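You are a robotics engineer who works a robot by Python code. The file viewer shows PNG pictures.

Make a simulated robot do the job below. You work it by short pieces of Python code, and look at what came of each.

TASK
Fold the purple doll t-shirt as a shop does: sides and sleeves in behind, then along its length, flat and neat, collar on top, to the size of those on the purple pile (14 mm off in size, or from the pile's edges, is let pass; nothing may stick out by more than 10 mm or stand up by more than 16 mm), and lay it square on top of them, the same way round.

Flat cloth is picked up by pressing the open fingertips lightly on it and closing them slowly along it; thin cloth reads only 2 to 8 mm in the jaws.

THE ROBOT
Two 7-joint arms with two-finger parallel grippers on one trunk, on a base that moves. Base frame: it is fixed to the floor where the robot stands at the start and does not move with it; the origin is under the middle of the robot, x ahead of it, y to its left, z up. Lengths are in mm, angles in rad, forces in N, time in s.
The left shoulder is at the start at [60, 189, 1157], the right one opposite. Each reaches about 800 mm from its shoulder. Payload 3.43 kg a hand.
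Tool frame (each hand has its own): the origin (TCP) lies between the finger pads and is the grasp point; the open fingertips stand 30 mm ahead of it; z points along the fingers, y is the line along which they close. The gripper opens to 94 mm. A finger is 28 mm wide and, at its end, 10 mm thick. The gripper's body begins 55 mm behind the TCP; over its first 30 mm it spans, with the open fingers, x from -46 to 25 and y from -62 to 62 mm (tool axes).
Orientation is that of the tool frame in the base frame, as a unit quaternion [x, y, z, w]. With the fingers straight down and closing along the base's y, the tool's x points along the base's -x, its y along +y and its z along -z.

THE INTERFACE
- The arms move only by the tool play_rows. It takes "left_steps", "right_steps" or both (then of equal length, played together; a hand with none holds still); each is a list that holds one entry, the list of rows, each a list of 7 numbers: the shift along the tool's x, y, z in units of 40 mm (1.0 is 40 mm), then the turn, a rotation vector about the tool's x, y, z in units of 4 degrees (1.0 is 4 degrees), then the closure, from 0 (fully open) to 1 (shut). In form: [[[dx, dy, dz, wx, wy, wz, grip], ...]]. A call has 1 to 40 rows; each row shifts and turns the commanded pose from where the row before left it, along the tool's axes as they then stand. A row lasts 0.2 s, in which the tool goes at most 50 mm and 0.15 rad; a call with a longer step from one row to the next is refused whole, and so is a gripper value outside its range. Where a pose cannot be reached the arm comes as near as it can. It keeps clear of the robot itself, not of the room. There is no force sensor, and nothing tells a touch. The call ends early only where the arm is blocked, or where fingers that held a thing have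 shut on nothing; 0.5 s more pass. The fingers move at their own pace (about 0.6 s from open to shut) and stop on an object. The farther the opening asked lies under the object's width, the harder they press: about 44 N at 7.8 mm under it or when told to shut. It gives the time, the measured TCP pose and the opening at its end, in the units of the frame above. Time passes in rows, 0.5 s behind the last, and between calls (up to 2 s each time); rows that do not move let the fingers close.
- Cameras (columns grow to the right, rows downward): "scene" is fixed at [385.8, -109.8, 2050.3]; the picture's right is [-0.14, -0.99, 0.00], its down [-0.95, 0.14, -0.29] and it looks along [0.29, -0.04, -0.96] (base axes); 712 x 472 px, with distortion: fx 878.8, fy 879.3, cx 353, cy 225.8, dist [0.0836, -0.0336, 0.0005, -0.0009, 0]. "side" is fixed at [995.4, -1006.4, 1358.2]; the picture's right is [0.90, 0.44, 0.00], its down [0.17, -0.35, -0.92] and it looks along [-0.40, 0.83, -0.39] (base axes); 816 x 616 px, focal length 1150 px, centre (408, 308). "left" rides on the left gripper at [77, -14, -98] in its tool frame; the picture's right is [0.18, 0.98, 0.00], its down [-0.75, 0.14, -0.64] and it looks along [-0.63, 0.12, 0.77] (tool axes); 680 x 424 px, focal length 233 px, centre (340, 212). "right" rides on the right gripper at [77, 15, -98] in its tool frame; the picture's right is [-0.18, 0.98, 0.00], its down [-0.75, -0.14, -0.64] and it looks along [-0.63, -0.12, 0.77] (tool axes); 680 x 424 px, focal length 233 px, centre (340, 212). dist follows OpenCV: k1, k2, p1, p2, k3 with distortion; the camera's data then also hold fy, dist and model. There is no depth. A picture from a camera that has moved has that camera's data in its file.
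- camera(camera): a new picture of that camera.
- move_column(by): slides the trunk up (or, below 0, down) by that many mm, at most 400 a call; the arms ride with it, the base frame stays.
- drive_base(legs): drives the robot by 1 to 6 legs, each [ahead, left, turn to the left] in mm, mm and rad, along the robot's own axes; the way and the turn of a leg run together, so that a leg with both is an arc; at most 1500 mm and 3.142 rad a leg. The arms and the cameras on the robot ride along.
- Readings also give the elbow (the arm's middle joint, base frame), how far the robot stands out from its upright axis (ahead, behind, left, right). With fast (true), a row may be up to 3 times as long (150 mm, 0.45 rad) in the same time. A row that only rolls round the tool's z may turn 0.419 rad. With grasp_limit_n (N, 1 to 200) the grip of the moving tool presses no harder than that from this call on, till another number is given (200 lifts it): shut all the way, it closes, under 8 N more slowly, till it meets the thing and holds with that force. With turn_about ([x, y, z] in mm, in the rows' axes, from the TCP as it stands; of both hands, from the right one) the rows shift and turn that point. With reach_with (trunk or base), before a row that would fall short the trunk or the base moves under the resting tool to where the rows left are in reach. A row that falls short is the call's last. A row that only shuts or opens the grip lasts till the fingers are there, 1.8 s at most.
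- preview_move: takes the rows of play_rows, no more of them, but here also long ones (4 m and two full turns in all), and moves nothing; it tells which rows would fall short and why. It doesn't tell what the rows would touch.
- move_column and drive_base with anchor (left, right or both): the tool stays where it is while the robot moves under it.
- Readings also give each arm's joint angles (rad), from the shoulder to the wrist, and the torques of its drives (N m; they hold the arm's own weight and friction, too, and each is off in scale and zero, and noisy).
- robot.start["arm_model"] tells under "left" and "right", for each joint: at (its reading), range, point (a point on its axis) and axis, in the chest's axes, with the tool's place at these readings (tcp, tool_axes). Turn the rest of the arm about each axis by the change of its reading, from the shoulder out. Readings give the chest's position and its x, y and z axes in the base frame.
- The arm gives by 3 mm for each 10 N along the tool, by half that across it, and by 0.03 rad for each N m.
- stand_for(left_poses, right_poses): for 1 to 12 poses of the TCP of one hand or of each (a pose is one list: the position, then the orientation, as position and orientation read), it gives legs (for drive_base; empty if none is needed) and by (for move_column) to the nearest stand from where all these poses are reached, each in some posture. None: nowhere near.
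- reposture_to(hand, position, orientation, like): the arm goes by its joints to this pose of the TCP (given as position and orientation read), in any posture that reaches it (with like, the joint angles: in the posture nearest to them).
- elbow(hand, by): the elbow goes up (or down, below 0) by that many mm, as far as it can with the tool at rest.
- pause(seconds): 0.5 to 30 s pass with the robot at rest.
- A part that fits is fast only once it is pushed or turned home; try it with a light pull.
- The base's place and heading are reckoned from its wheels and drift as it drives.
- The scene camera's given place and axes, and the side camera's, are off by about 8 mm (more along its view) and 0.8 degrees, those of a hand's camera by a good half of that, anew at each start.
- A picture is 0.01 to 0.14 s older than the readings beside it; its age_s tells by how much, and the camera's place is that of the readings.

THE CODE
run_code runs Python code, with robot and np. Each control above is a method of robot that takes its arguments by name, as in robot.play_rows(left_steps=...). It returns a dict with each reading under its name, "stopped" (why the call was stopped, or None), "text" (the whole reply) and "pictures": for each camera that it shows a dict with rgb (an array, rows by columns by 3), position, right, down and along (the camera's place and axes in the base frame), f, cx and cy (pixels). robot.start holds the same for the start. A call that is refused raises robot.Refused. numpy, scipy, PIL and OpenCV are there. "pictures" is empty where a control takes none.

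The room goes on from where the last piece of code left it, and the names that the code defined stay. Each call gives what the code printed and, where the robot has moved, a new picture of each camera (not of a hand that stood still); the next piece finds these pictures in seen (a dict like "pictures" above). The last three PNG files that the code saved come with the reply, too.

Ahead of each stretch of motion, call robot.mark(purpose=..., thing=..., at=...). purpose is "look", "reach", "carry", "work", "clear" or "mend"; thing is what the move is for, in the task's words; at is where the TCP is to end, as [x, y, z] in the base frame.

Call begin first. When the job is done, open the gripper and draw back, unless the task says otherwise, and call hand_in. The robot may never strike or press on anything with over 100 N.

Request:
begin()

```text
The code runs in /workdir/runs/start0.
clock: 0.0
left_position: [408.7, 56.3, 1111.6]
left_orientation: [-0.001, 1.0, 0.001, -0.004]
left_opening: 94.1
left_joint angles: [-0.363, 0.274, 0.096, 1.817, 0.002, 0.962, 0.363]
left_joint torques: [0.3, -8.6, -7.28, -4.73, 0.06, 0.05, -0.03]
left_elbow: [183.9, 142.2, 1446.2]
right_position: [355.4, -216.9, 1028.0]
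right_orientation: [0.001, 1.0, 0.0, 0.002]
right_opening: 94.1
right_joint angles: [0.094, 0.154, 0.271, 2.157, 0.0, 0.555, -0.093]
right_joint torques: [-0.88, -7.47, -7.09, -3.54, -0.06, -0.01, 0.05]
right_elbow: [181.1, -199.9, 1445.0]
trunk travel left (down, up): [-729.0, 261.0]
robot x, y, heading: [-1.2, 1.3, 0.0]
stands out: [460.0, 230.0, 270.0, 280.0]
chest position: [1.4, -0.5, 1156.8]
chest axes: [[1.0, 0.0, -0.0012], [0.0, 1.0, 0.0004], [0.0012, -0.0004, 1.0]]
at 0 s; pictures: scene, right, left, side
```

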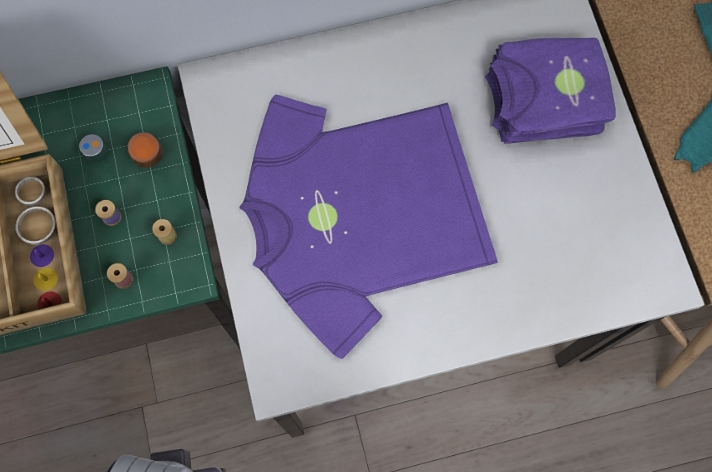

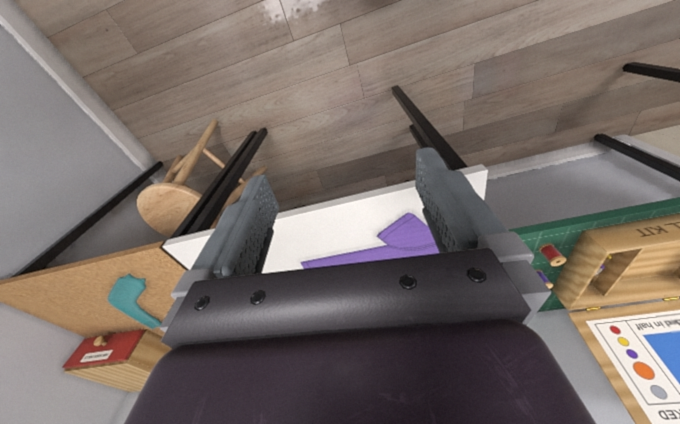

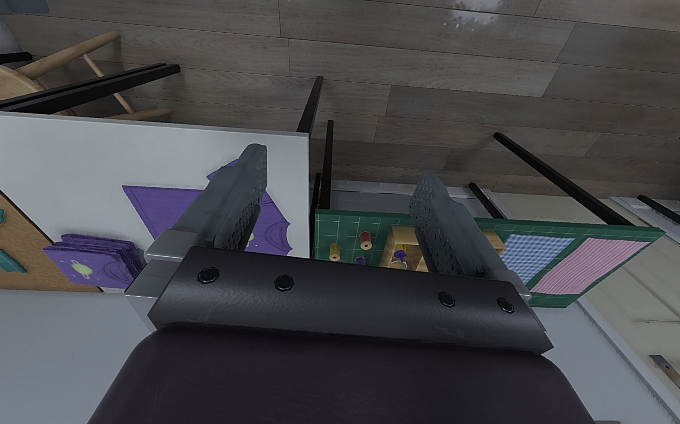

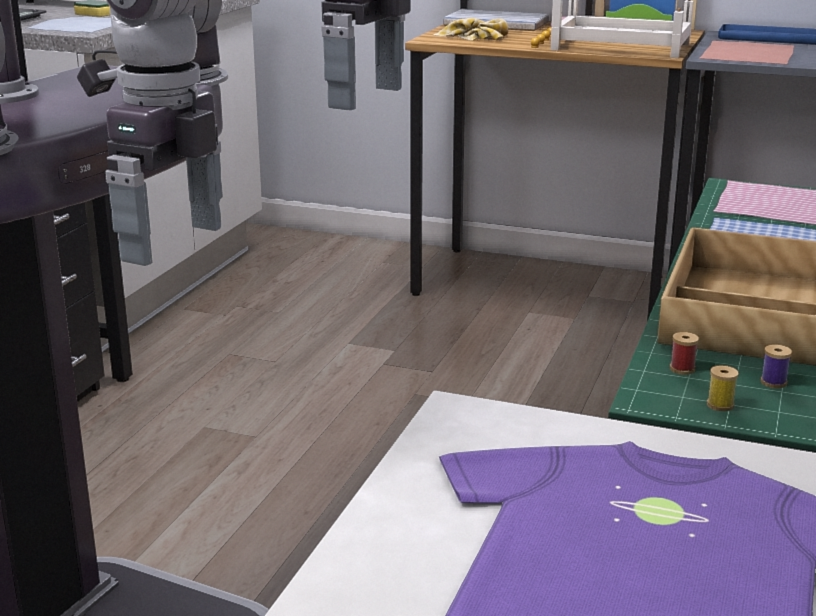

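```python
import numpy as np, cv2
from PIL import Image
S=robot.start
print(S.keys())
for k,v in S['pictures'].items():
    print(k,{a:(b if a!='rgb' else b.shape) for a,b in v.items()})
print(S['arm_model'])
P0=S['pictures']
def crop(p,box,s,name):
    im=Image.fromarray(p['rgb']).crop(box); im=im.resize((im.width*s,im.height*s),Image.BICUBIC); im.save(name)
crop(P0['scene'],(220,70,520,380),4,'a.png')
crop(P0['scene'],(460,10,640,170),7,'b.png')
crop(P0['left'],(0,100,330,330),4,'c.png')
```

```text
dict_keys(['stopped', 'text', 'clock', 'left_position', 'left_orientation', 'left_opening', 'left_joint angles', 'left_joint torques', 'left_elbow', 'right_position', 'right_orientation', 'right_opening', 'right_joint angles', 'right_joint torques', 'right_elbow', 'trunk travel left (down, up)', 'robot x, y, heading', 'stands out', 'chest position', 'chest axes', 'pictures', 'arm_model'])
scene {'position': array([ 385.8, -109.8, 2050.3]), 'right': array([-0.1432, -0.9897,  0.    ]), 'down': array([-0.9457,  0.1368, -0.2948]), 'along': array([ 0.2918, -0.0422, -0.9556]), 'f': 878.8, 'cx': 353.0, 'cy': 225.8, 'fy': 879.3, 'dist': array([ 0.0836, -0.0336,  0.0005, -0.0009,  0.    ]), 'model': 'radial', 'age_s': 0.08, 'rgb': (472, 712, 3)}
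right {'position': array([ 278. , -202.3, 1125.3]), 'right': array([1.847e-01, 9.828e-01, 7.000e-04]), 'down': array([ 0.751 , -0.1416,  0.645 ]), 'along': array([ 0.6339, -0.1186, -0.7643]), 'f': 233.1, 'cx': 340.0, 'cy': 212.0, 'age_s': 0.04, 'rgb': (424, 680, 3)}
left {'position': array([ 333.2,   40.9, 1210.3]), 'right': array([-0.187 ,  0.9823,  0.0037]), 'down': array([0.7591, 0.1421, 0.6352]), 'along': array([ 0.6236,  0.1215, -0.7723]), 'f': 233.1, 'cx': 340.0, 'cy': 212.0, 'age_s': 0.043, 'rgb': (424, 680, 3)}
side {'position': array([  995.4, -1006.4,  1358.2]), 'right': array([0.8999, 0.436 , 0.    ]), 'down': array([ 0.1713, -0.3537, -0.9195]), 'along': array([-0.4009,  0.8275, -0.393 ]), 'f': 1149.5, 'cx': 408.0, 'cy': 308.0, 'age_s': 0.092, 'rgb': (616, 816, 3)}
{'left': {'at': [-0.36268, 0.27384, 0.09669, 1.81724, 0.00175, 0.96133, 0.36355], 'range': [[-2.25147, 2.25147], [-0.31416, 2.70526], [-0.45379, 1.65806], [0.03491, 2.56563], [-2.86234, 2.86234], [-2.00713, 0.95993], [-3.00197, 3.00197]], 'point': [[58.8, 189.3, -99.6], [58.6, 189.3, 0.4], [98.6, 174.1, 153.3], [182.4, 142.3, 288.8], [267.2, 110.2, 267.2], [407.6, 56.9, 160.9], [407.2, 57.0, 90.9]], 'axis': [[-0.0012, 0.0004, 1.0], [0.3547, 0.935, 0.0], [0.3547, 0.935, 0.0], [0.3547, 0.935, 0.0], [-0.7633, 0.2896, 0.5775], [0.3537, 0.9353, -0.0014], [0.0064, -0.0009, 1.0]], 'slides': [False, False, False, False, False, False, False], 'tcp': [406.3, 57.1, -44.1], 'tool_axes': [[-1.0, -0.0019, 0.0064], [-0.0019, 1.0, 0.0009], [-0.0064, 0.0009, -1.0]]}, 'right': {'at': [0.09355, 0.15324, 0.27105, 2.1574, 0.0, 0.55467, -0.09215], 'range': [[-2.25147, 2.25147], [-0.31416, 2.70526], [-0.45379, 1.65806], [0.03491, 2.56563], [-2.86234, 2.86234], [-2.00713, 0.95993], [-3.00197, 3.00197]], 'point': [[58.8, -188.4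, -99.5], [58.6, -188.4, 0.5], [82.6, -190.6, 157.5], [179.0, -199.6, 288.0], [254.1, -206.6, 233.2], [351.5, -215.8, 77.5], [352.0, -215.9, 7.5]], 'axis': [[0.0012, -0.0004, -1.0], [0.0935, 0.9956, -0.0003], [0.0935, 0.9956, -0.0003], [0.0935, 0.9956, -0.0003], [0.5299, -0.05, -0.8466], [0.0935, 0.9956, -0.0003], [0.0065, -0.0009, -1.0]], 'slides': [False, False, False, False, False, False, False], 'tcp': [352.8, -216.0, -127.5], 'tool_axes': [[-1.0, 0.0015, -0.0065], [0.0015, 1.0, -0.0009], [0.0065, -0.0009, -1.0]]}}
at 0 s; pictures: a.png, b.png, c.png
```

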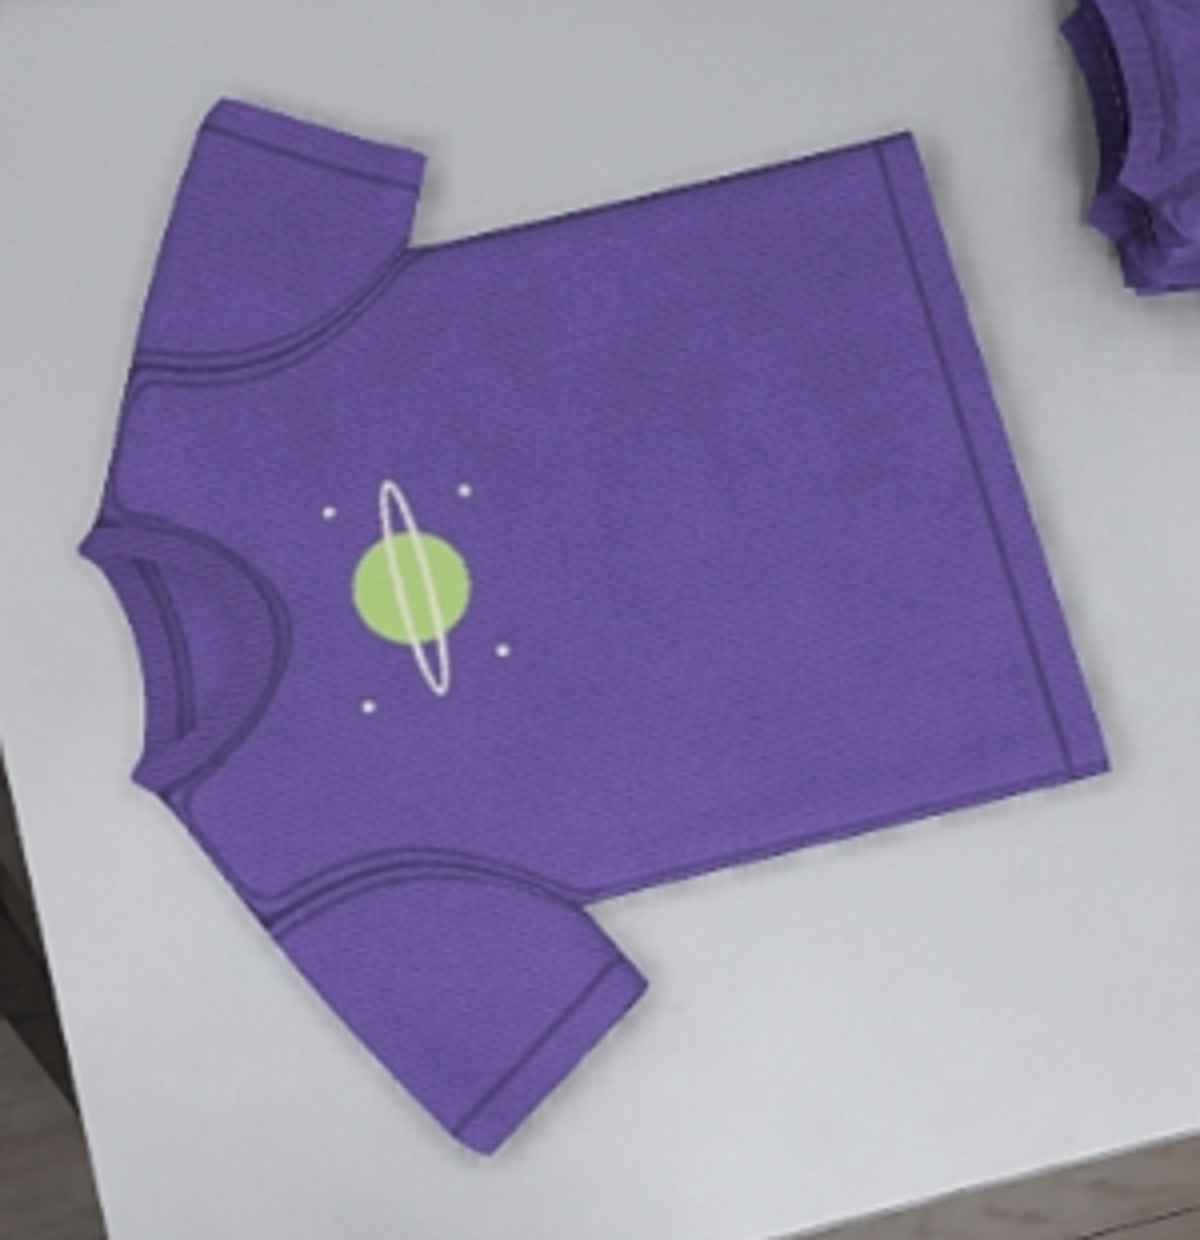

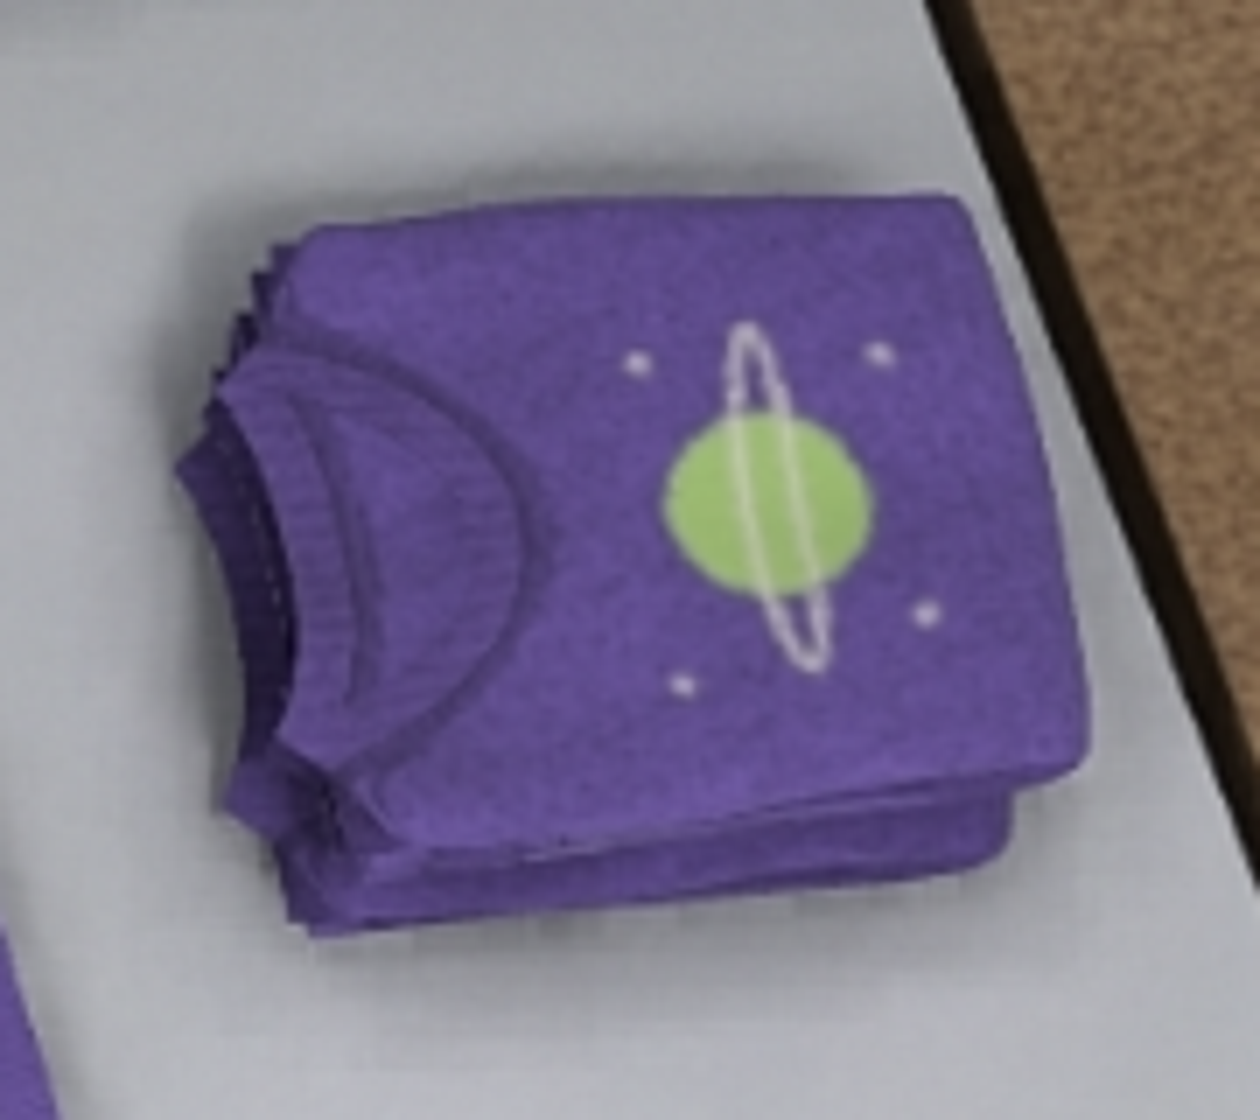

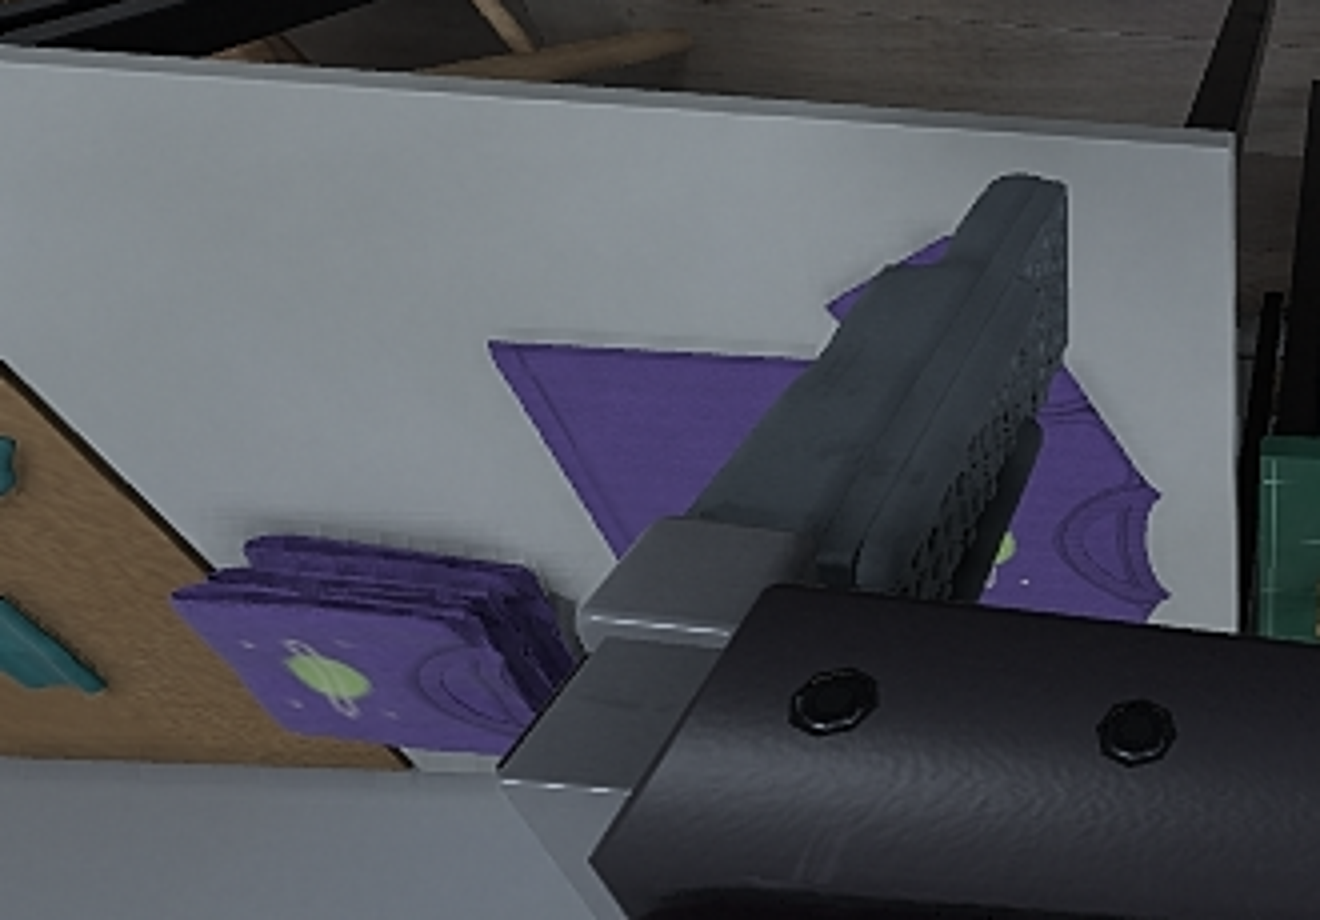

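```python
def ray(p,u,v):
    fy=p.get('fy',p['f'])
    if 'dist' in p:
        K=np.array([[p['f'],0,p['cx']],[0,fy,p['cy']],[0,0,1.]])
        x,y=cv2.undistortPoints(np.array([[[u,v]]],float),K,np.array(p['dist'],float))[0,0]
    else:
        x,y=(u-p['cx'])/p['f'],(v-p['cy'])/fy
    d=x*np.array(p['right'])+y*np.array(p['down'])+np.array(p['along'])
    return np.array(p['position'],float),d/np.linalg.norm(d)
def onz(p,u,v,z):
    o,d=ray(p,u,v); return o+d*(z-o[2])/d[2]
def proj(p,X):
    X=np.atleast_2d(np.array(X,float))-np.array(p['position'])
    z=X@np.array(p['along']); x=X@np.array(p['right'])/z; y=X@np.array(p['down'])/z
    if 'dist' in p:
        k1,k2,p1,p2,k3=p['dist']; r2=x*x+y*y; g=1+k1*r2+k2*r2**2+k3*r2**3
        x,y=x*g+2*p1*x*y+p2*(r2+2*x*x), y*g+p1*(r2+2*y*y)+2*p2*x*y
    return np.stack([x*p['f']+p['cx'],y*p.get('fy',p['f'])+p['cy']],-1)
def tri(obs):
    A=np.zeros((3,3));b=np.zeros(3);R=[]
    for p,u,v in obs:
        o,d=ray(p,u,v);M=np.eye(3)-np.outer(d,d);A+=M;b+=M@o;R.append((o,M))
    X=np.linalg.solve(A,b)
    return X,[round(float(np.linalg.norm(M@(X-o))),1) for o,M in R]
np.set_printoptions(precision=1,suppress=True)
sc,sd,lf,rt=P0['scene'],P0['side'],P0['left'],P0['right']
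A=lambda u,v:(220+(u+.5)/4-.5,70+(v+.5)/4-.5)
C=lambda u,v:((u+.5)/4-.5,100+(v+.5)/4-.5)
print('table corner',tri([(sc,255.5,419.5),(sd,433,391),(lf,*C(1232,147)),(rt,487,168)]))
print('table corner',tri([(sc,255.5,419.5),(sd,433,391)]))
print('planet',tri([(sc,*A(411,587)),(sd,659,511)]))
print('sleeve near top',tri([(sc,*A(490,1156)),(sd,440,457)]))
print('sleeve near bot',tri([(sc,*A(648,985)),(sd,462,503),(lf,*C(826,305))]))
print('collar near',tri([(sc,*A(132,777)),(sd,631,441),(lf,*C(1160,494))]))
print('collar far',tri([(sc,*A(79,549)),(sd,728,457),(lf,*C(1170,596))]))
print('hem near',tri([(sc,*A(1109,769)),(lf,*C(488,341)),(rt,302,262)]))
B=lambda u,v:(460+(u+.5)/7-.5,10+(v+.5)/7-.5)
print('pile planet',tri([(sc,*B(769,503)),(lf,*C(326,677))]))
crop(sd,(400,380,816,616),3,'a.png')
crop(rt,(150,140,520,300),4,'b.png')
```

```text
table corner (array([518.9,  13.5, 772.8]), [7.6, 12.5, 5.0, 5.6])
table corner (array([519.9,  16. , 775.5]), [9.8, 9.8])
planet (array([ 805.6, -118.3,  779.4]), [10.4, 10.4])
sleeve near top (array([ 587.3, -116.7,  779.4]), [10.8, 10.8])
sleeve near bot (array([ 638.9, -185.2,  780.2]), [8.1, 12.2, 4.5])
collar near (array([746.2,  -6. , 777.1]), [9.1, 12.9, 4.1])
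collar far (array([840.1,   4.7, 776.7]), [10.7, 13.2, 2.7])
hem near (array([ 686.8, -367.3,  788.4]), [1.9, 2.4, 2.0])
pile planet (array([ 935.8, -516.9,  840.5]), [2.7, 2.7])
at 0 s; pictures: a.png, b.png
```

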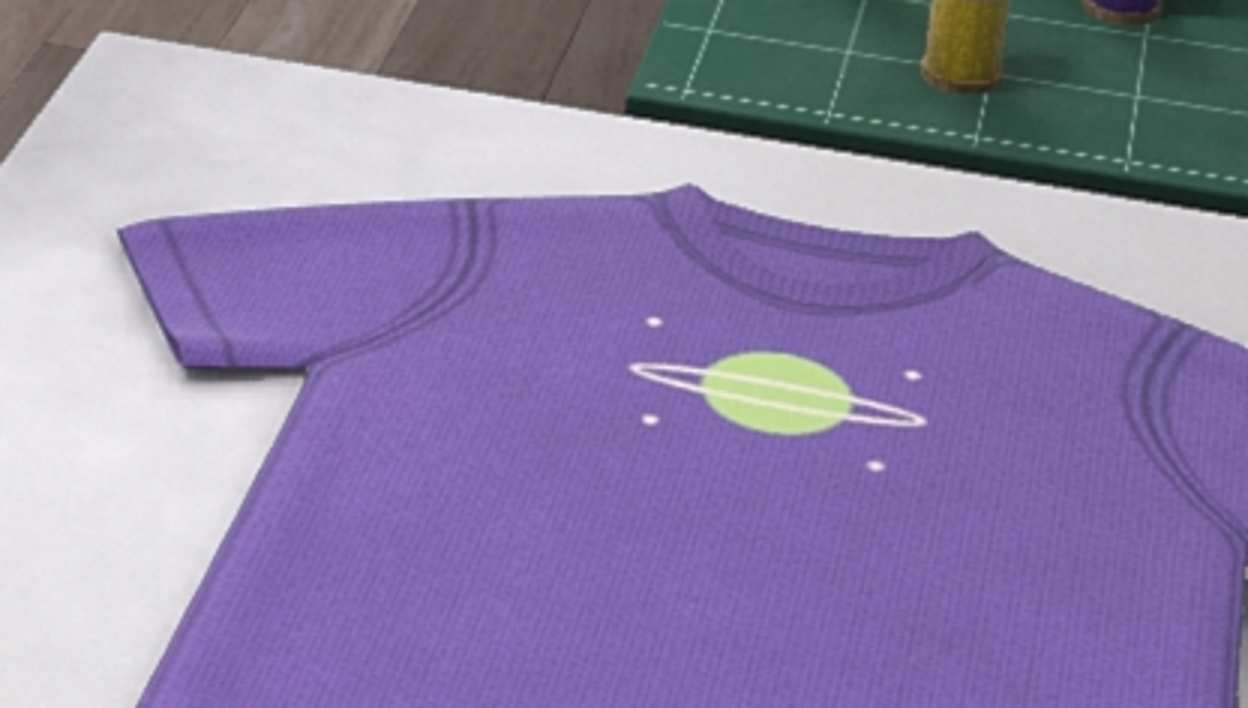

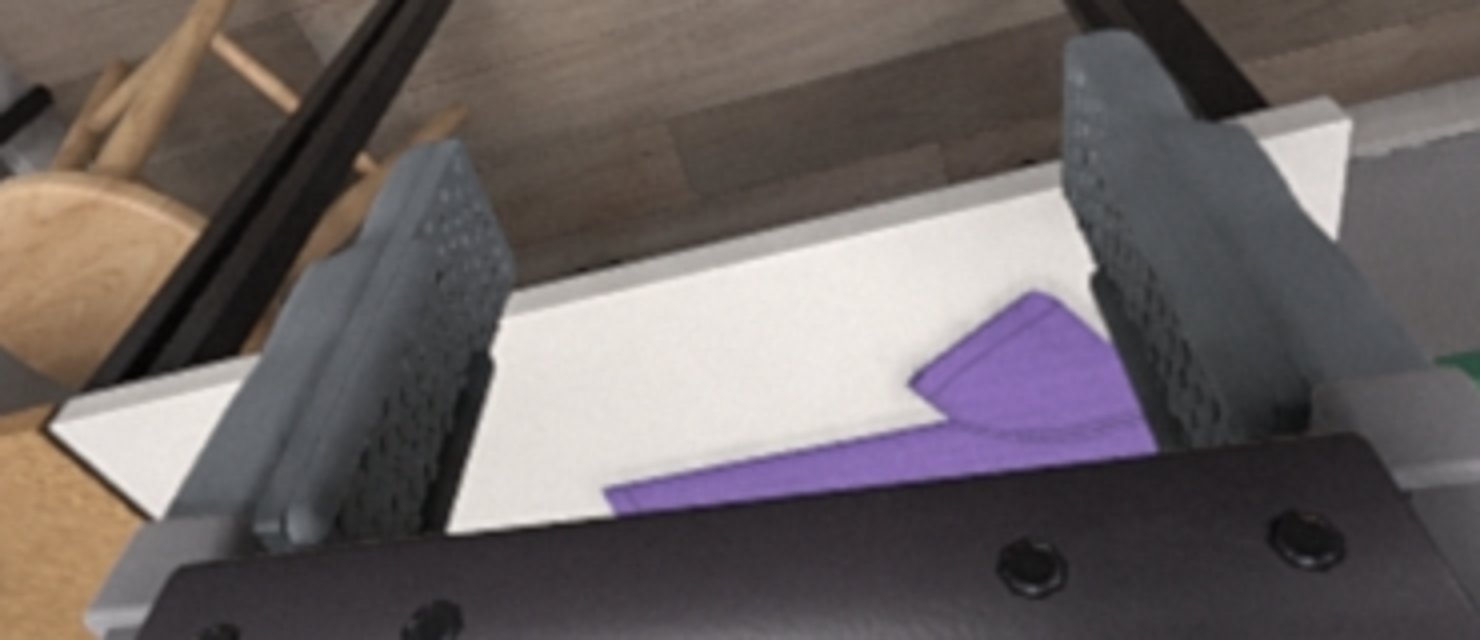

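```python
crop(sd,(60,0,440,290),3,'a.png')
crop(sc,(0,40,260,360),4,'b.png')
crop(lf,(280,180,520,300),5,'c.png')
for h in ['left','right']:
    p=np.array(S[h+'_position'])
    for sy in (-1,1):
        print(h,sy,[proj(sd,p+[dx,sy*dy,-30])[0] for dx in(-14,14) for dy in (47,57)])
```

```text
left -1 [array([313.6, 107.3]), array([308.7, 109.3]), array([337.3, 110. ]), array([332.5, 112.1])]
left 1 [array([356.6,  89.4]), array([360.8,  87.7]), array([379.1,  91.9]), array([383.3,  90.1])]
right -1 [array([109. , 258.9]), array([101.6, 262.6]), array([134.5, 263.9]), array([127.2, 267.6])]
right 1 [array([173.2, 227.6]), array([179.5, 224.5]), array([197.5, 231.8]), array([203.7, 228.7])]
at 0 s; pictures: a.png, b.png, c.png
```

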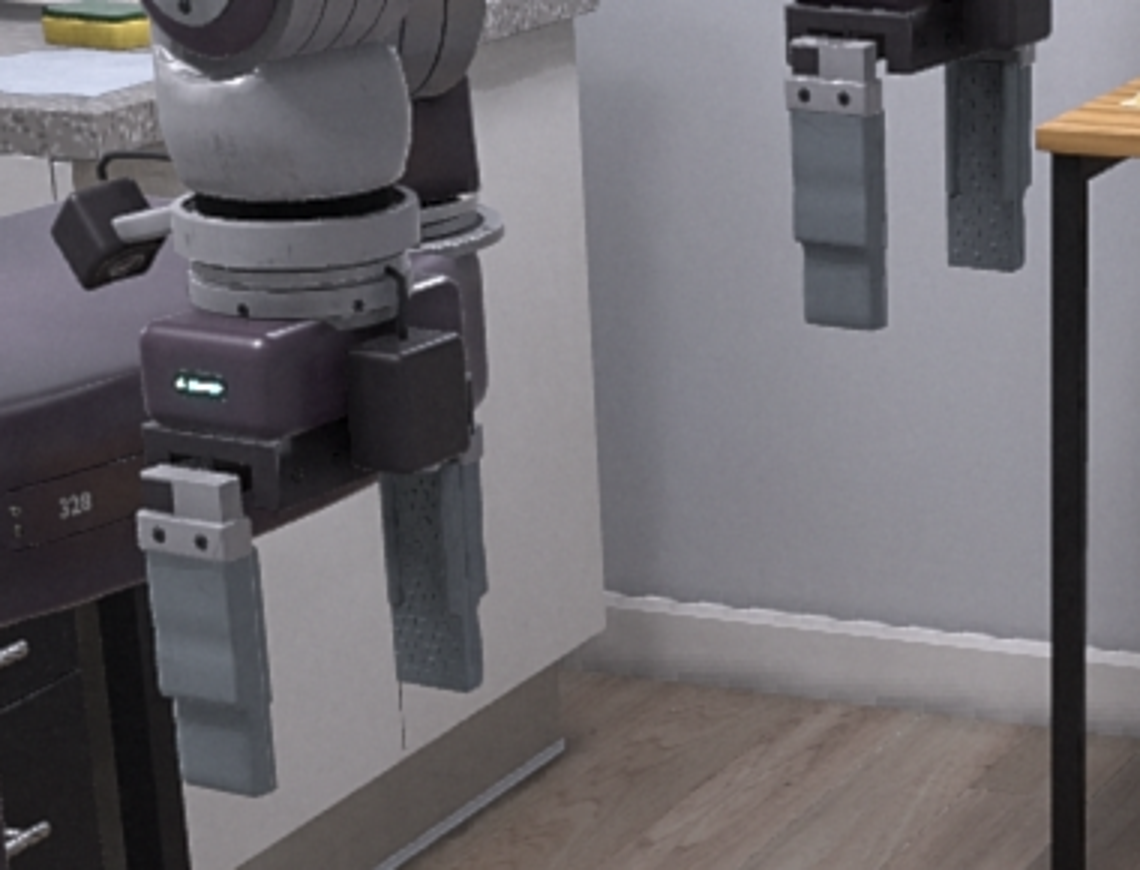

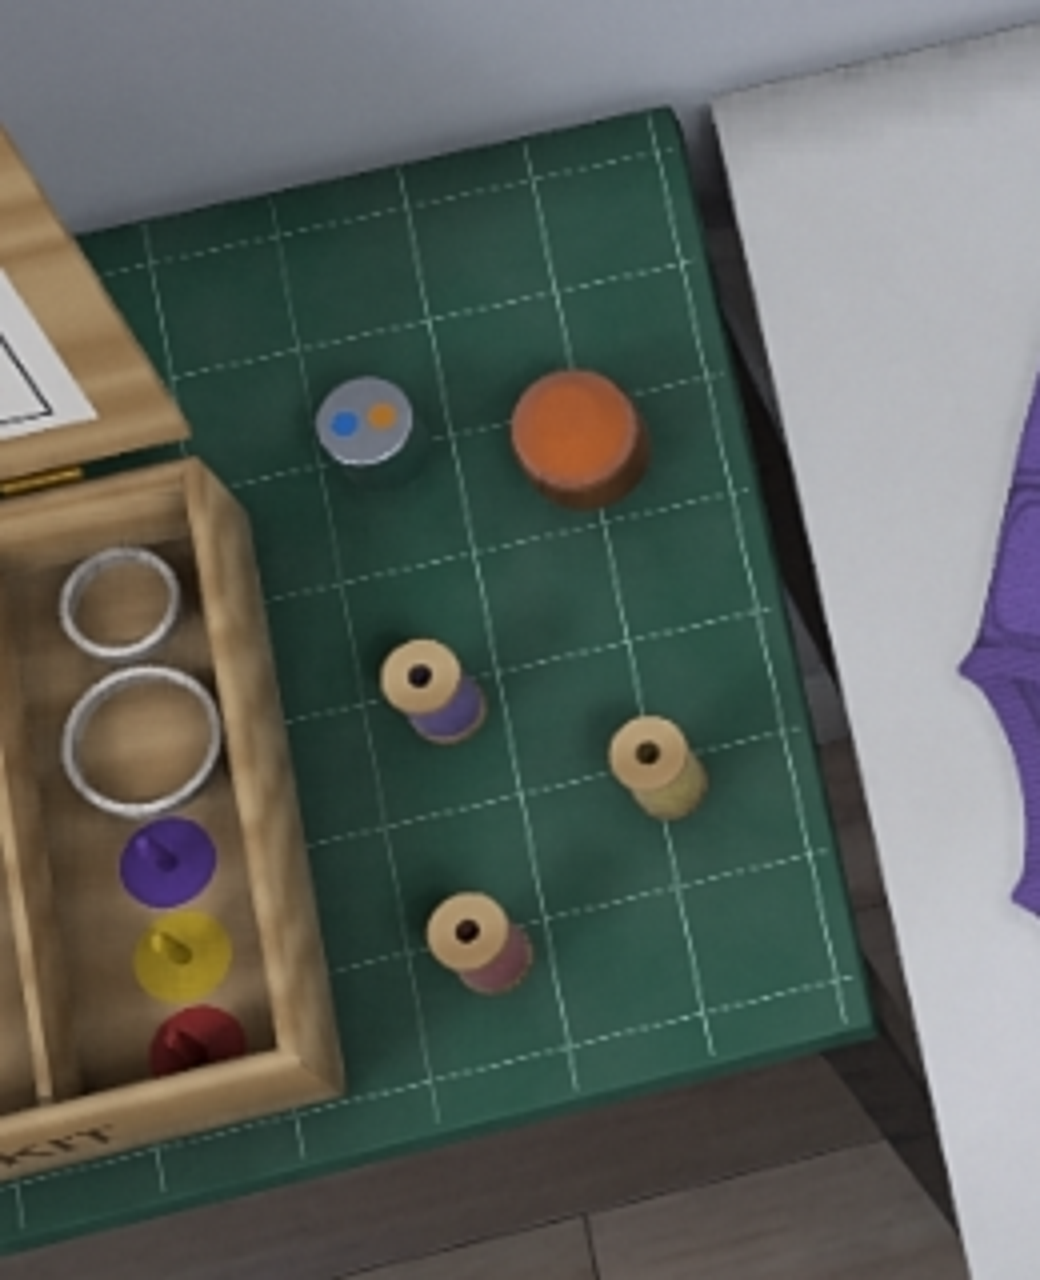

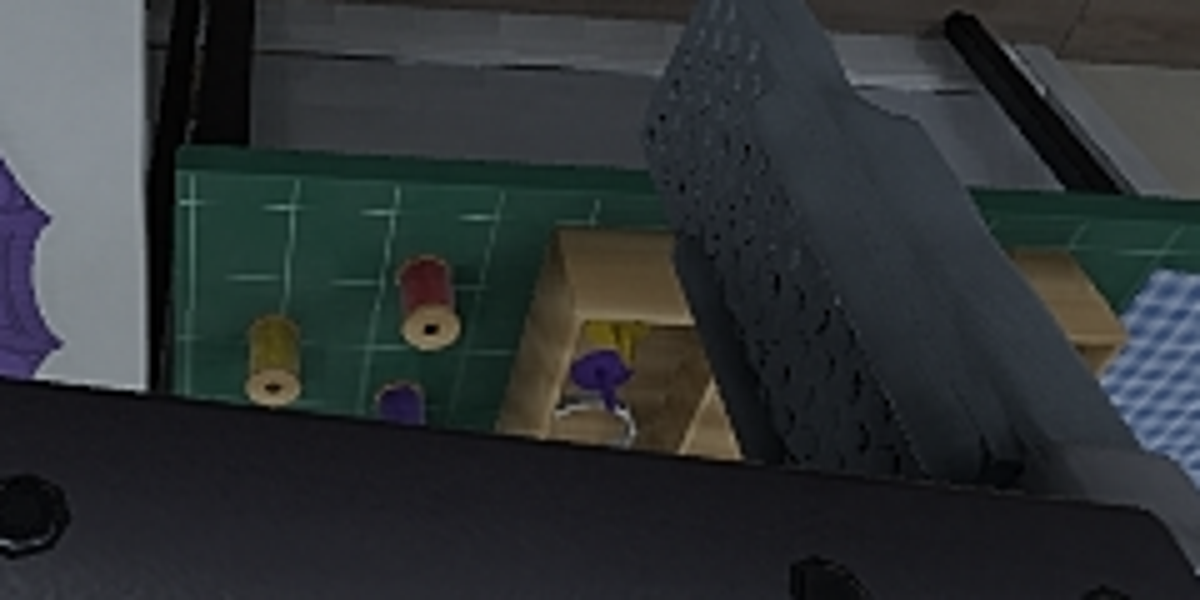

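```python
from scipy.optimize import least_squares
from scipy.spatial.transform import Rotation as Rot, Slerp
def corr(p,c):
    # c: shift (3, camera axes) and turn (3, camera axes)
    Rm=np.stack([p['right'],p['down'],p['along']],1).astype(float)
    U,_,Vt=np.linalg.svd(Rm);Rm=U@Vt
    q=dict(p); q['position']=np.array(p['position'])+Rm@c[:3]
    R2=Rm@Rot.from_rotvec(c[3:]).as_matrix()
    q['right'],q['down'],q['along']=R2[:,0],R2[:,1],R2[:,2]
    return q
def Z(x0,y0,s): return lambda u,v:(x0+(u+.5)/s-.5,y0+(v+.5)/s-.5)
SD=Z(400,380,3);RT=Z(150,140,4);SG=Z(60,0,3);SC2=Z(0,40,4);LF2=Z(280,180,5)
# observations: name -> list of (camname, picture, u, v); height class
OBS={
 'tc1':([('scene',sc,255.5,419.5),('side',sd,*SD(102,32)),('left',lf,*C(1232,147)),('right',rt,*RT(1351,122))],0),
 'tc2':([('scene',sc,704.5,305),('right',rt,*RT(50,428))],0),
 'planet':([('scene',sc,*A(411,587)),('side',sd,*SD(777,393))],5),
 's1':([('scene',sc,*A(368,707)),('side',sd,*SD(654,322)),('left',lf,*C(1025,581))],5),
 's2':([('scene',sc,*A(502,650)),('side',sd,*SD(650,420))],5),
 's3':([('scene',sc,*A(464,490)),('side',sd,*SD(875,466))],5),
 's4':([('scene',sc,*A(329,512)),('side',sd,*SD(912,375))],5),
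 'slb':([('scene',sc,*A(648,985)),('side',sd,*SD(185,368)),('left',lf,*C(826,305)),('right',rt,*RT(908,383))],4),
 'slt':([('scene',sc,*A(490,1156)),('side',sd,*SD(118,232)),('right',rt,*RT(1037,290))],4),
 'pit':([('scene',sc,*A(583,906)),('side',sd,*SD(306,372)),('right',rt,*RT(947,420))],4),
 'cn':([('scene',sc,*A(132,777)),('side',sd,*SD(692,184)),('left',lf,*C(1160,494))],4),
 'cf':([('scene',sc,*A(79,549)),('side',sd,*SD(977,232)),('left',lf,*C(1170,596))],4),
 'hn':([('scene',sc,*A(1109,769)),('left',lf,*C(488,341)),('right',rt,*RT(603,488))],4),
 'pp':([('scene',sc,*B(769,503)),('left',lf,*C(326,677))],None),
 'ysp':([('scene',sc,*SC2(647,753)),('side',sd,724,370.5),('left',lf,*LF2(273,387))],None),
 'rsp':([('scene',sc,*SC2(467,930)),('side',sd,685,337),('left',lf,*LF2(431,329))],None),
 'psp':([('scene',sc,*SC2(420,676)),('side',sd,777.5,349.5)],None),
 'gc':([('scene',sc,*SC2(877,1028)),('side',sd,*SD(627,98)),('left',lf,*LF2(175,168))],None),
}
pl,pr=np.array(S['left_position']),np.array(S['right_position'])
KN=[('side',sd,pr+[-13,-57,-30],SG(185,787),2.5),('side',sd,pr+[13,-57,-30],SG(258,797),2.5),('side',sd,pr+[-13,47,-30],SG(397,680),2.5),('side',sd,pr+[13,47,-30],SG(468,692),2.5),
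    ('side',sd,pl+[-13,-57,-30],SG(805,324),2.5),('side',sd,pl+[13,-57,-30],SG(872,330),2.5),('side',sd,pl+[-13,47,-30],SG(948,265),2.5),('side',sd,pl+[13,47,-30],SG(1012,272),2.5)]
CN=['scene','side','left','right']
def solveBA():
    names=list(OBS)
    X0=np.array([tri([(p,u,v) for _,p,u,v in OBS[n][0]])[0] for n in names])
    def f(x):
        c={n:x[6*i:6*i+6]*[1,1,1,.001,.001,.001] for i,n in enumerate(CN)}
        zt=x[24];X=x[25:].reshape(-1,3);r=[]
        for n in CN:
            s=np.array([5,5,8,.009,.009,.009]) if n in('scene','side') else np.array([3.5,3.5,3.5,.006,.006,.006])
            r+=list(c[n]/s)
        for n,Xi in zip(names,X):
            for cn,p,u,v in OBS[n][0]:
                r+=list((proj(corr(p,c[cn]),Xi)[0]-[u,v])/0.7)
            if OBS[n][1] is not None: r.append((Xi[2]-zt-OBS[n][1])/1.5)
        for cn,p,Xk,uv,s in KN: r+=list((proj(corr(p,c[cn]),Xk)[0]-uv)/(2*s))
        return np.array(r)
    s=least_squares(f,np.r_[np.zeros(24),775,X0.ravel()])
    cov=np.linalg.inv(s.jac.T@s.jac)
    c={n:s.x[6*i:6*i+6]*[1,1,1,.001,.001,.001] for i,n in enumerate(CN)}
    print('cost',s.cost,'zt',s.x[24],np.sqrt(cov[24,24]))
    for i,n in enumerate(CN):print(n,s.x[6*i:6*i+6])
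    return c,s.x[24],dict(zip(names,s.x[25:].reshape(-1,3)))
CC,ZT,PTS=solveBA()
for n in PTS:print(n,PTS[n])
def topview(p,z,x0,x1,y0,y1,s,name=None,grid=50):
    # up = +x, left = +y
    xs=x1-(np.arange(int((x1-x0)*s))+.5)/s; ys=y1-(np.arange(int((y1-y0)*s))+.5)/s
    XX,YY=np.meshgrid(xs,ys,indexing='ij')
    uv=proj(p,np.stack([XX.ravel(),YY.ravel(),np.full(XX.size,z)],1)).reshape(*XX.shape,2).astype(np.float32)
    im=cv2.remap(np.ascontiguousarray(p['rgb']),uv[...,0],uv[...,1],cv2.INTER_CUBIC)
    if grid:
        ov=im.copy()
        for x in range(int(np.ceil(x0/grid)*grid),int(x1)+1,grid):
            r=int((x1-x)*s);cv2.line(ov,(0,r),(im.shape[1],r),(255,255,0),1);cv2.putText(im,str(x),(2,r-2),0,.45,(255,0,0),1);cv2.putText(ov,str(x),(2,r-2),0,.45,(255,0,0),1)
        for y in range(int(np.ceil(y0/grid)*grid),int(y1)+1,grid):
            c=int((y1-y)*s);cv2.line(ov,(c,0),(c,im.shape[0]),(255,255,0),1);cv2.putText(im,str(y),(c+2,14),0,.45,(255,0,0),1);cv2.putText(ov,str(y),(c+2,14),0,.45,(255,0,0),1)
        im=cv2.addWeighted(im,.7,ov,.3,0)
    if name: Image.fromarray(im).save(name)
    return im
scC=corr(sc,CC['scene'])
topview(scC,ZT+4,480,1120,-700,100,1.7,'a.png');
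for n,uv in dict(hn=A(1109,769),hf=A(911,131),pitn=A(583,906),pitf=A(409,248),slfb=A(427,156),slft=A(222,98),slnb=A(648,985),slnt=A(490,1156),cn=A(132,777),cf=A(79,549),shn=A(270,928),shf=A(134,366)).items(): print(n,onz(scC,*uv,ZT+4))
```

```text
cost 399.1063762041688 zt 775.423862423274 2.781570121460298
scene [-1.2  1.8 -5.5  4.6  0.4 -1.3]
side [ -1.4  -5.8  -2.3  -6.9 -13.6   1.1]
left [-6.   0.3  4.2  8.2  4.9  9.7]
right [ 1.  -4.6 -3.4  5.4  3.6 -2.8]
tc1 [513.1  11.3 774.9]
tc2 [ 586.2 -659.5  775.5]
planet [ 800.4 -121.4  780.6]
s1 [758.8 -99.6 784.6]
s2 [ 770.5 -152.2  780.7]
s3 [ 836.2 -146.7  780.9]
s4 [834.6 -94.3 780.7]
slb [ 634.2 -187.2  779.9]
slt [ 581.4 -121.2  779.2]
pit [ 667.6 -169.   778.3]
cn [740.5  -8.6 778.4]
cf [833.1   1.9 778.4]
hn [ 690.7 -371.5  777.3]
pp [ 947.9 -528.   821.6]
ysp [803.4 114.7 815.4]
rsp [745.4 183.5 814.3]
psp [845.  194.8 814.9]
gc [700.2  47.5 773.5]
hn [ 691.8 -371.4  779.4]
hf [ 960.4 -343.4  779.4]
pitn [ 667.7 -168.5  779.4]
pitf [ 939.  -139.5  779.4]
slfb [ 977.1 -151.8  779.4]
slft [1013.4  -74.4  779.4]
slnb [ 635.  -187.9  779.4]
slnt [ 581.1 -121.7  779.4]
cn [740.7  -8.5 779.4]
cf [833.1   1.7 779.4]
shn [676.  -52.8 779.4]
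shf [904.7 -27.2 779.4]
at 0 s; pictures: a.png
```

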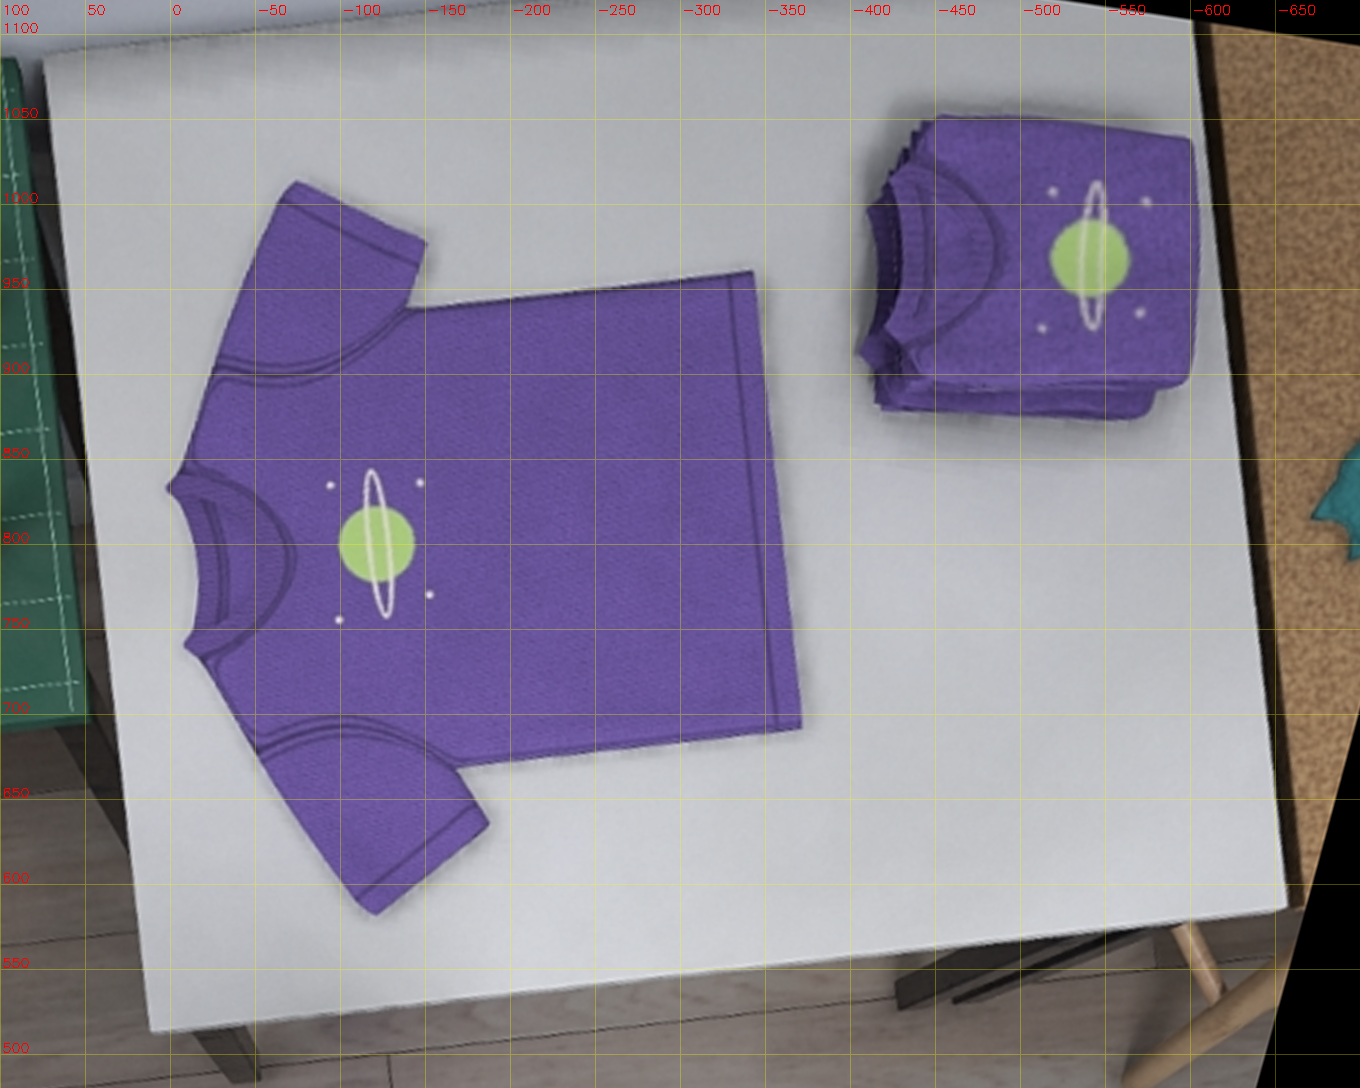

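```python
OBS['s1']=(OBS['s1'][0][:2],5)
OBS['s4']=(OBS['s4'][0]+[('left',lf,*C(1025,581))],5)
CC,ZT,PTS=solveBA()
for n in PTS:print(n,PTS[n],[np.round(proj(corr(p,CC[cn]),PTS[n])[0]-[u,v],1) for cn,p,u,v in OBS[n][0]])
scC=corr(sc,CC['scene'])
for n,uv in dict(hn=A(1109,769),hf=A(911,131),pitn=A(583,906),pitf=A(409,248),slfb=A(427,156),slft=A(222,98),slnb=A(648,985),slnt=A(490,1156),cn=A(132,777),cf=A(79,549),shn=A(270,928),shf=A(134,366)).items(): print(n,onz(scC,*uv,ZT+4))
topview(scC,PTS['pp'][2],840,1060,-620,-380,5,'a.png',grid=20);
```

```text
cost 10.035770690240435 zt 777.8427533793099 2.7618445383077517
scene [-0.7 -0.5 -3.5  3.6  0.4 -3.7]
side [ -4.7   0.4   1.1  -0.7 -10.8  -1.4]
left [-3.3  0.6  2.1 -1.8 -0.4  1.4]
right [ 0.4 -2.8 -3.3  2.8  3.9 -3.4]
tc1 [514.5   9.9 778. ] [array([0.1, 0.2]), array([0.4, 0.1]), array([-0.7,  0.1]), array([ 0.5, -0.5])]
tc2 [ 588.2 -659.2  778.1] [array([ 0.1, -0. ]), array([ 0.1, -0.1])]
planet [ 799.9 -122.4  782.8] [array([-0. , -0.1]), array([-0.1,  0. ])]
s1 [ 755.2 -100.3  782.8] [array([-0.1, -0.1]), array([-0.1,  0. ])]
s2 [ 770.2 -153.2  782.9] [array([-0., -0.]), array([-0.,  0.])]
s3 [ 835.6 -147.6  783. ] [array([-0.,  0.]), array([0., 0.])]
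s4 [834.  -95.2 783. ] [array([-0.1, -0. ]), array([-0.,  0.]), array([-0., -0.])]
slb [ 635.4 -188.5  782.8] [array([-0.1,  0.1]), array([-0.1,  0.2]), array([ 0.3, -0.1]), array([-0.1,  0.4])]
slt [ 582.2 -122.5  781.8] [array([-0.3, -0.2]), array([-0.1, -0.1]), array([-0.3, -0.1])]
pit [ 668.1 -170.1  780.7] [array([0.5, 0.3]), array([ 0.5, -0.4]), array([-0.3, -0.3])]
cn [740.8  -9.9 781.7] [array([ 0.1, -0.1]), array([-0.1,  0. ]), array([0.3, 0.3])]
cf [832.8   0.7 781.7] [array([-0., -0.]), array([ 0., -0.]), array([-0.1, -0.1])]
hn [ 692.7 -371.8  781.7] [array([0.1, 0.1]), array([ 0.2, -0.2]), array([0. , 0.5])]
pp [ 943.  -521.5  837.9] [array([-0.1, -0.1]), array([-0.1, -0.1])]
ysp [803.1 113.3 819.1] [array([0.1, 0. ]), array([-0. ,  0.1]), array([0.2, 0.2])]
rsp [745.3 181.8 818.3] [array([0.2, 0.4]), array([ 0.3, -0.1]), array([-0. , -0.1])]
psp [844.2 193.  818.4] [array([0.1, 0.2]), array([ 0.2, -0.1])]
gc [700.6  46.  777.3] [array([-0.7, -0.9]), array([-0.7,  0.2]), array([-0.2,  0. ])]
hn [ 692.9 -371.6  781.8]
hf [ 960.4 -343.   781.8]
pitn [ 668.4 -169.4  781.8]
pitf [ 938.6 -139.8  781.8]
slfb [ 976.5 -152.   781.8]
slft [1012.6  -74.8  781.8]
slnb [ 635.8 -188.8  781.8]
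slnt [ 581.9 -122.9  781.8]
cn [740.7  -9.7 781.8]
cf [832.8   0.7 781.8]
shn [676.3 -54.  781.8]
shf [904.2 -28.  781.8]
at 0 s; pictures: a.png
```

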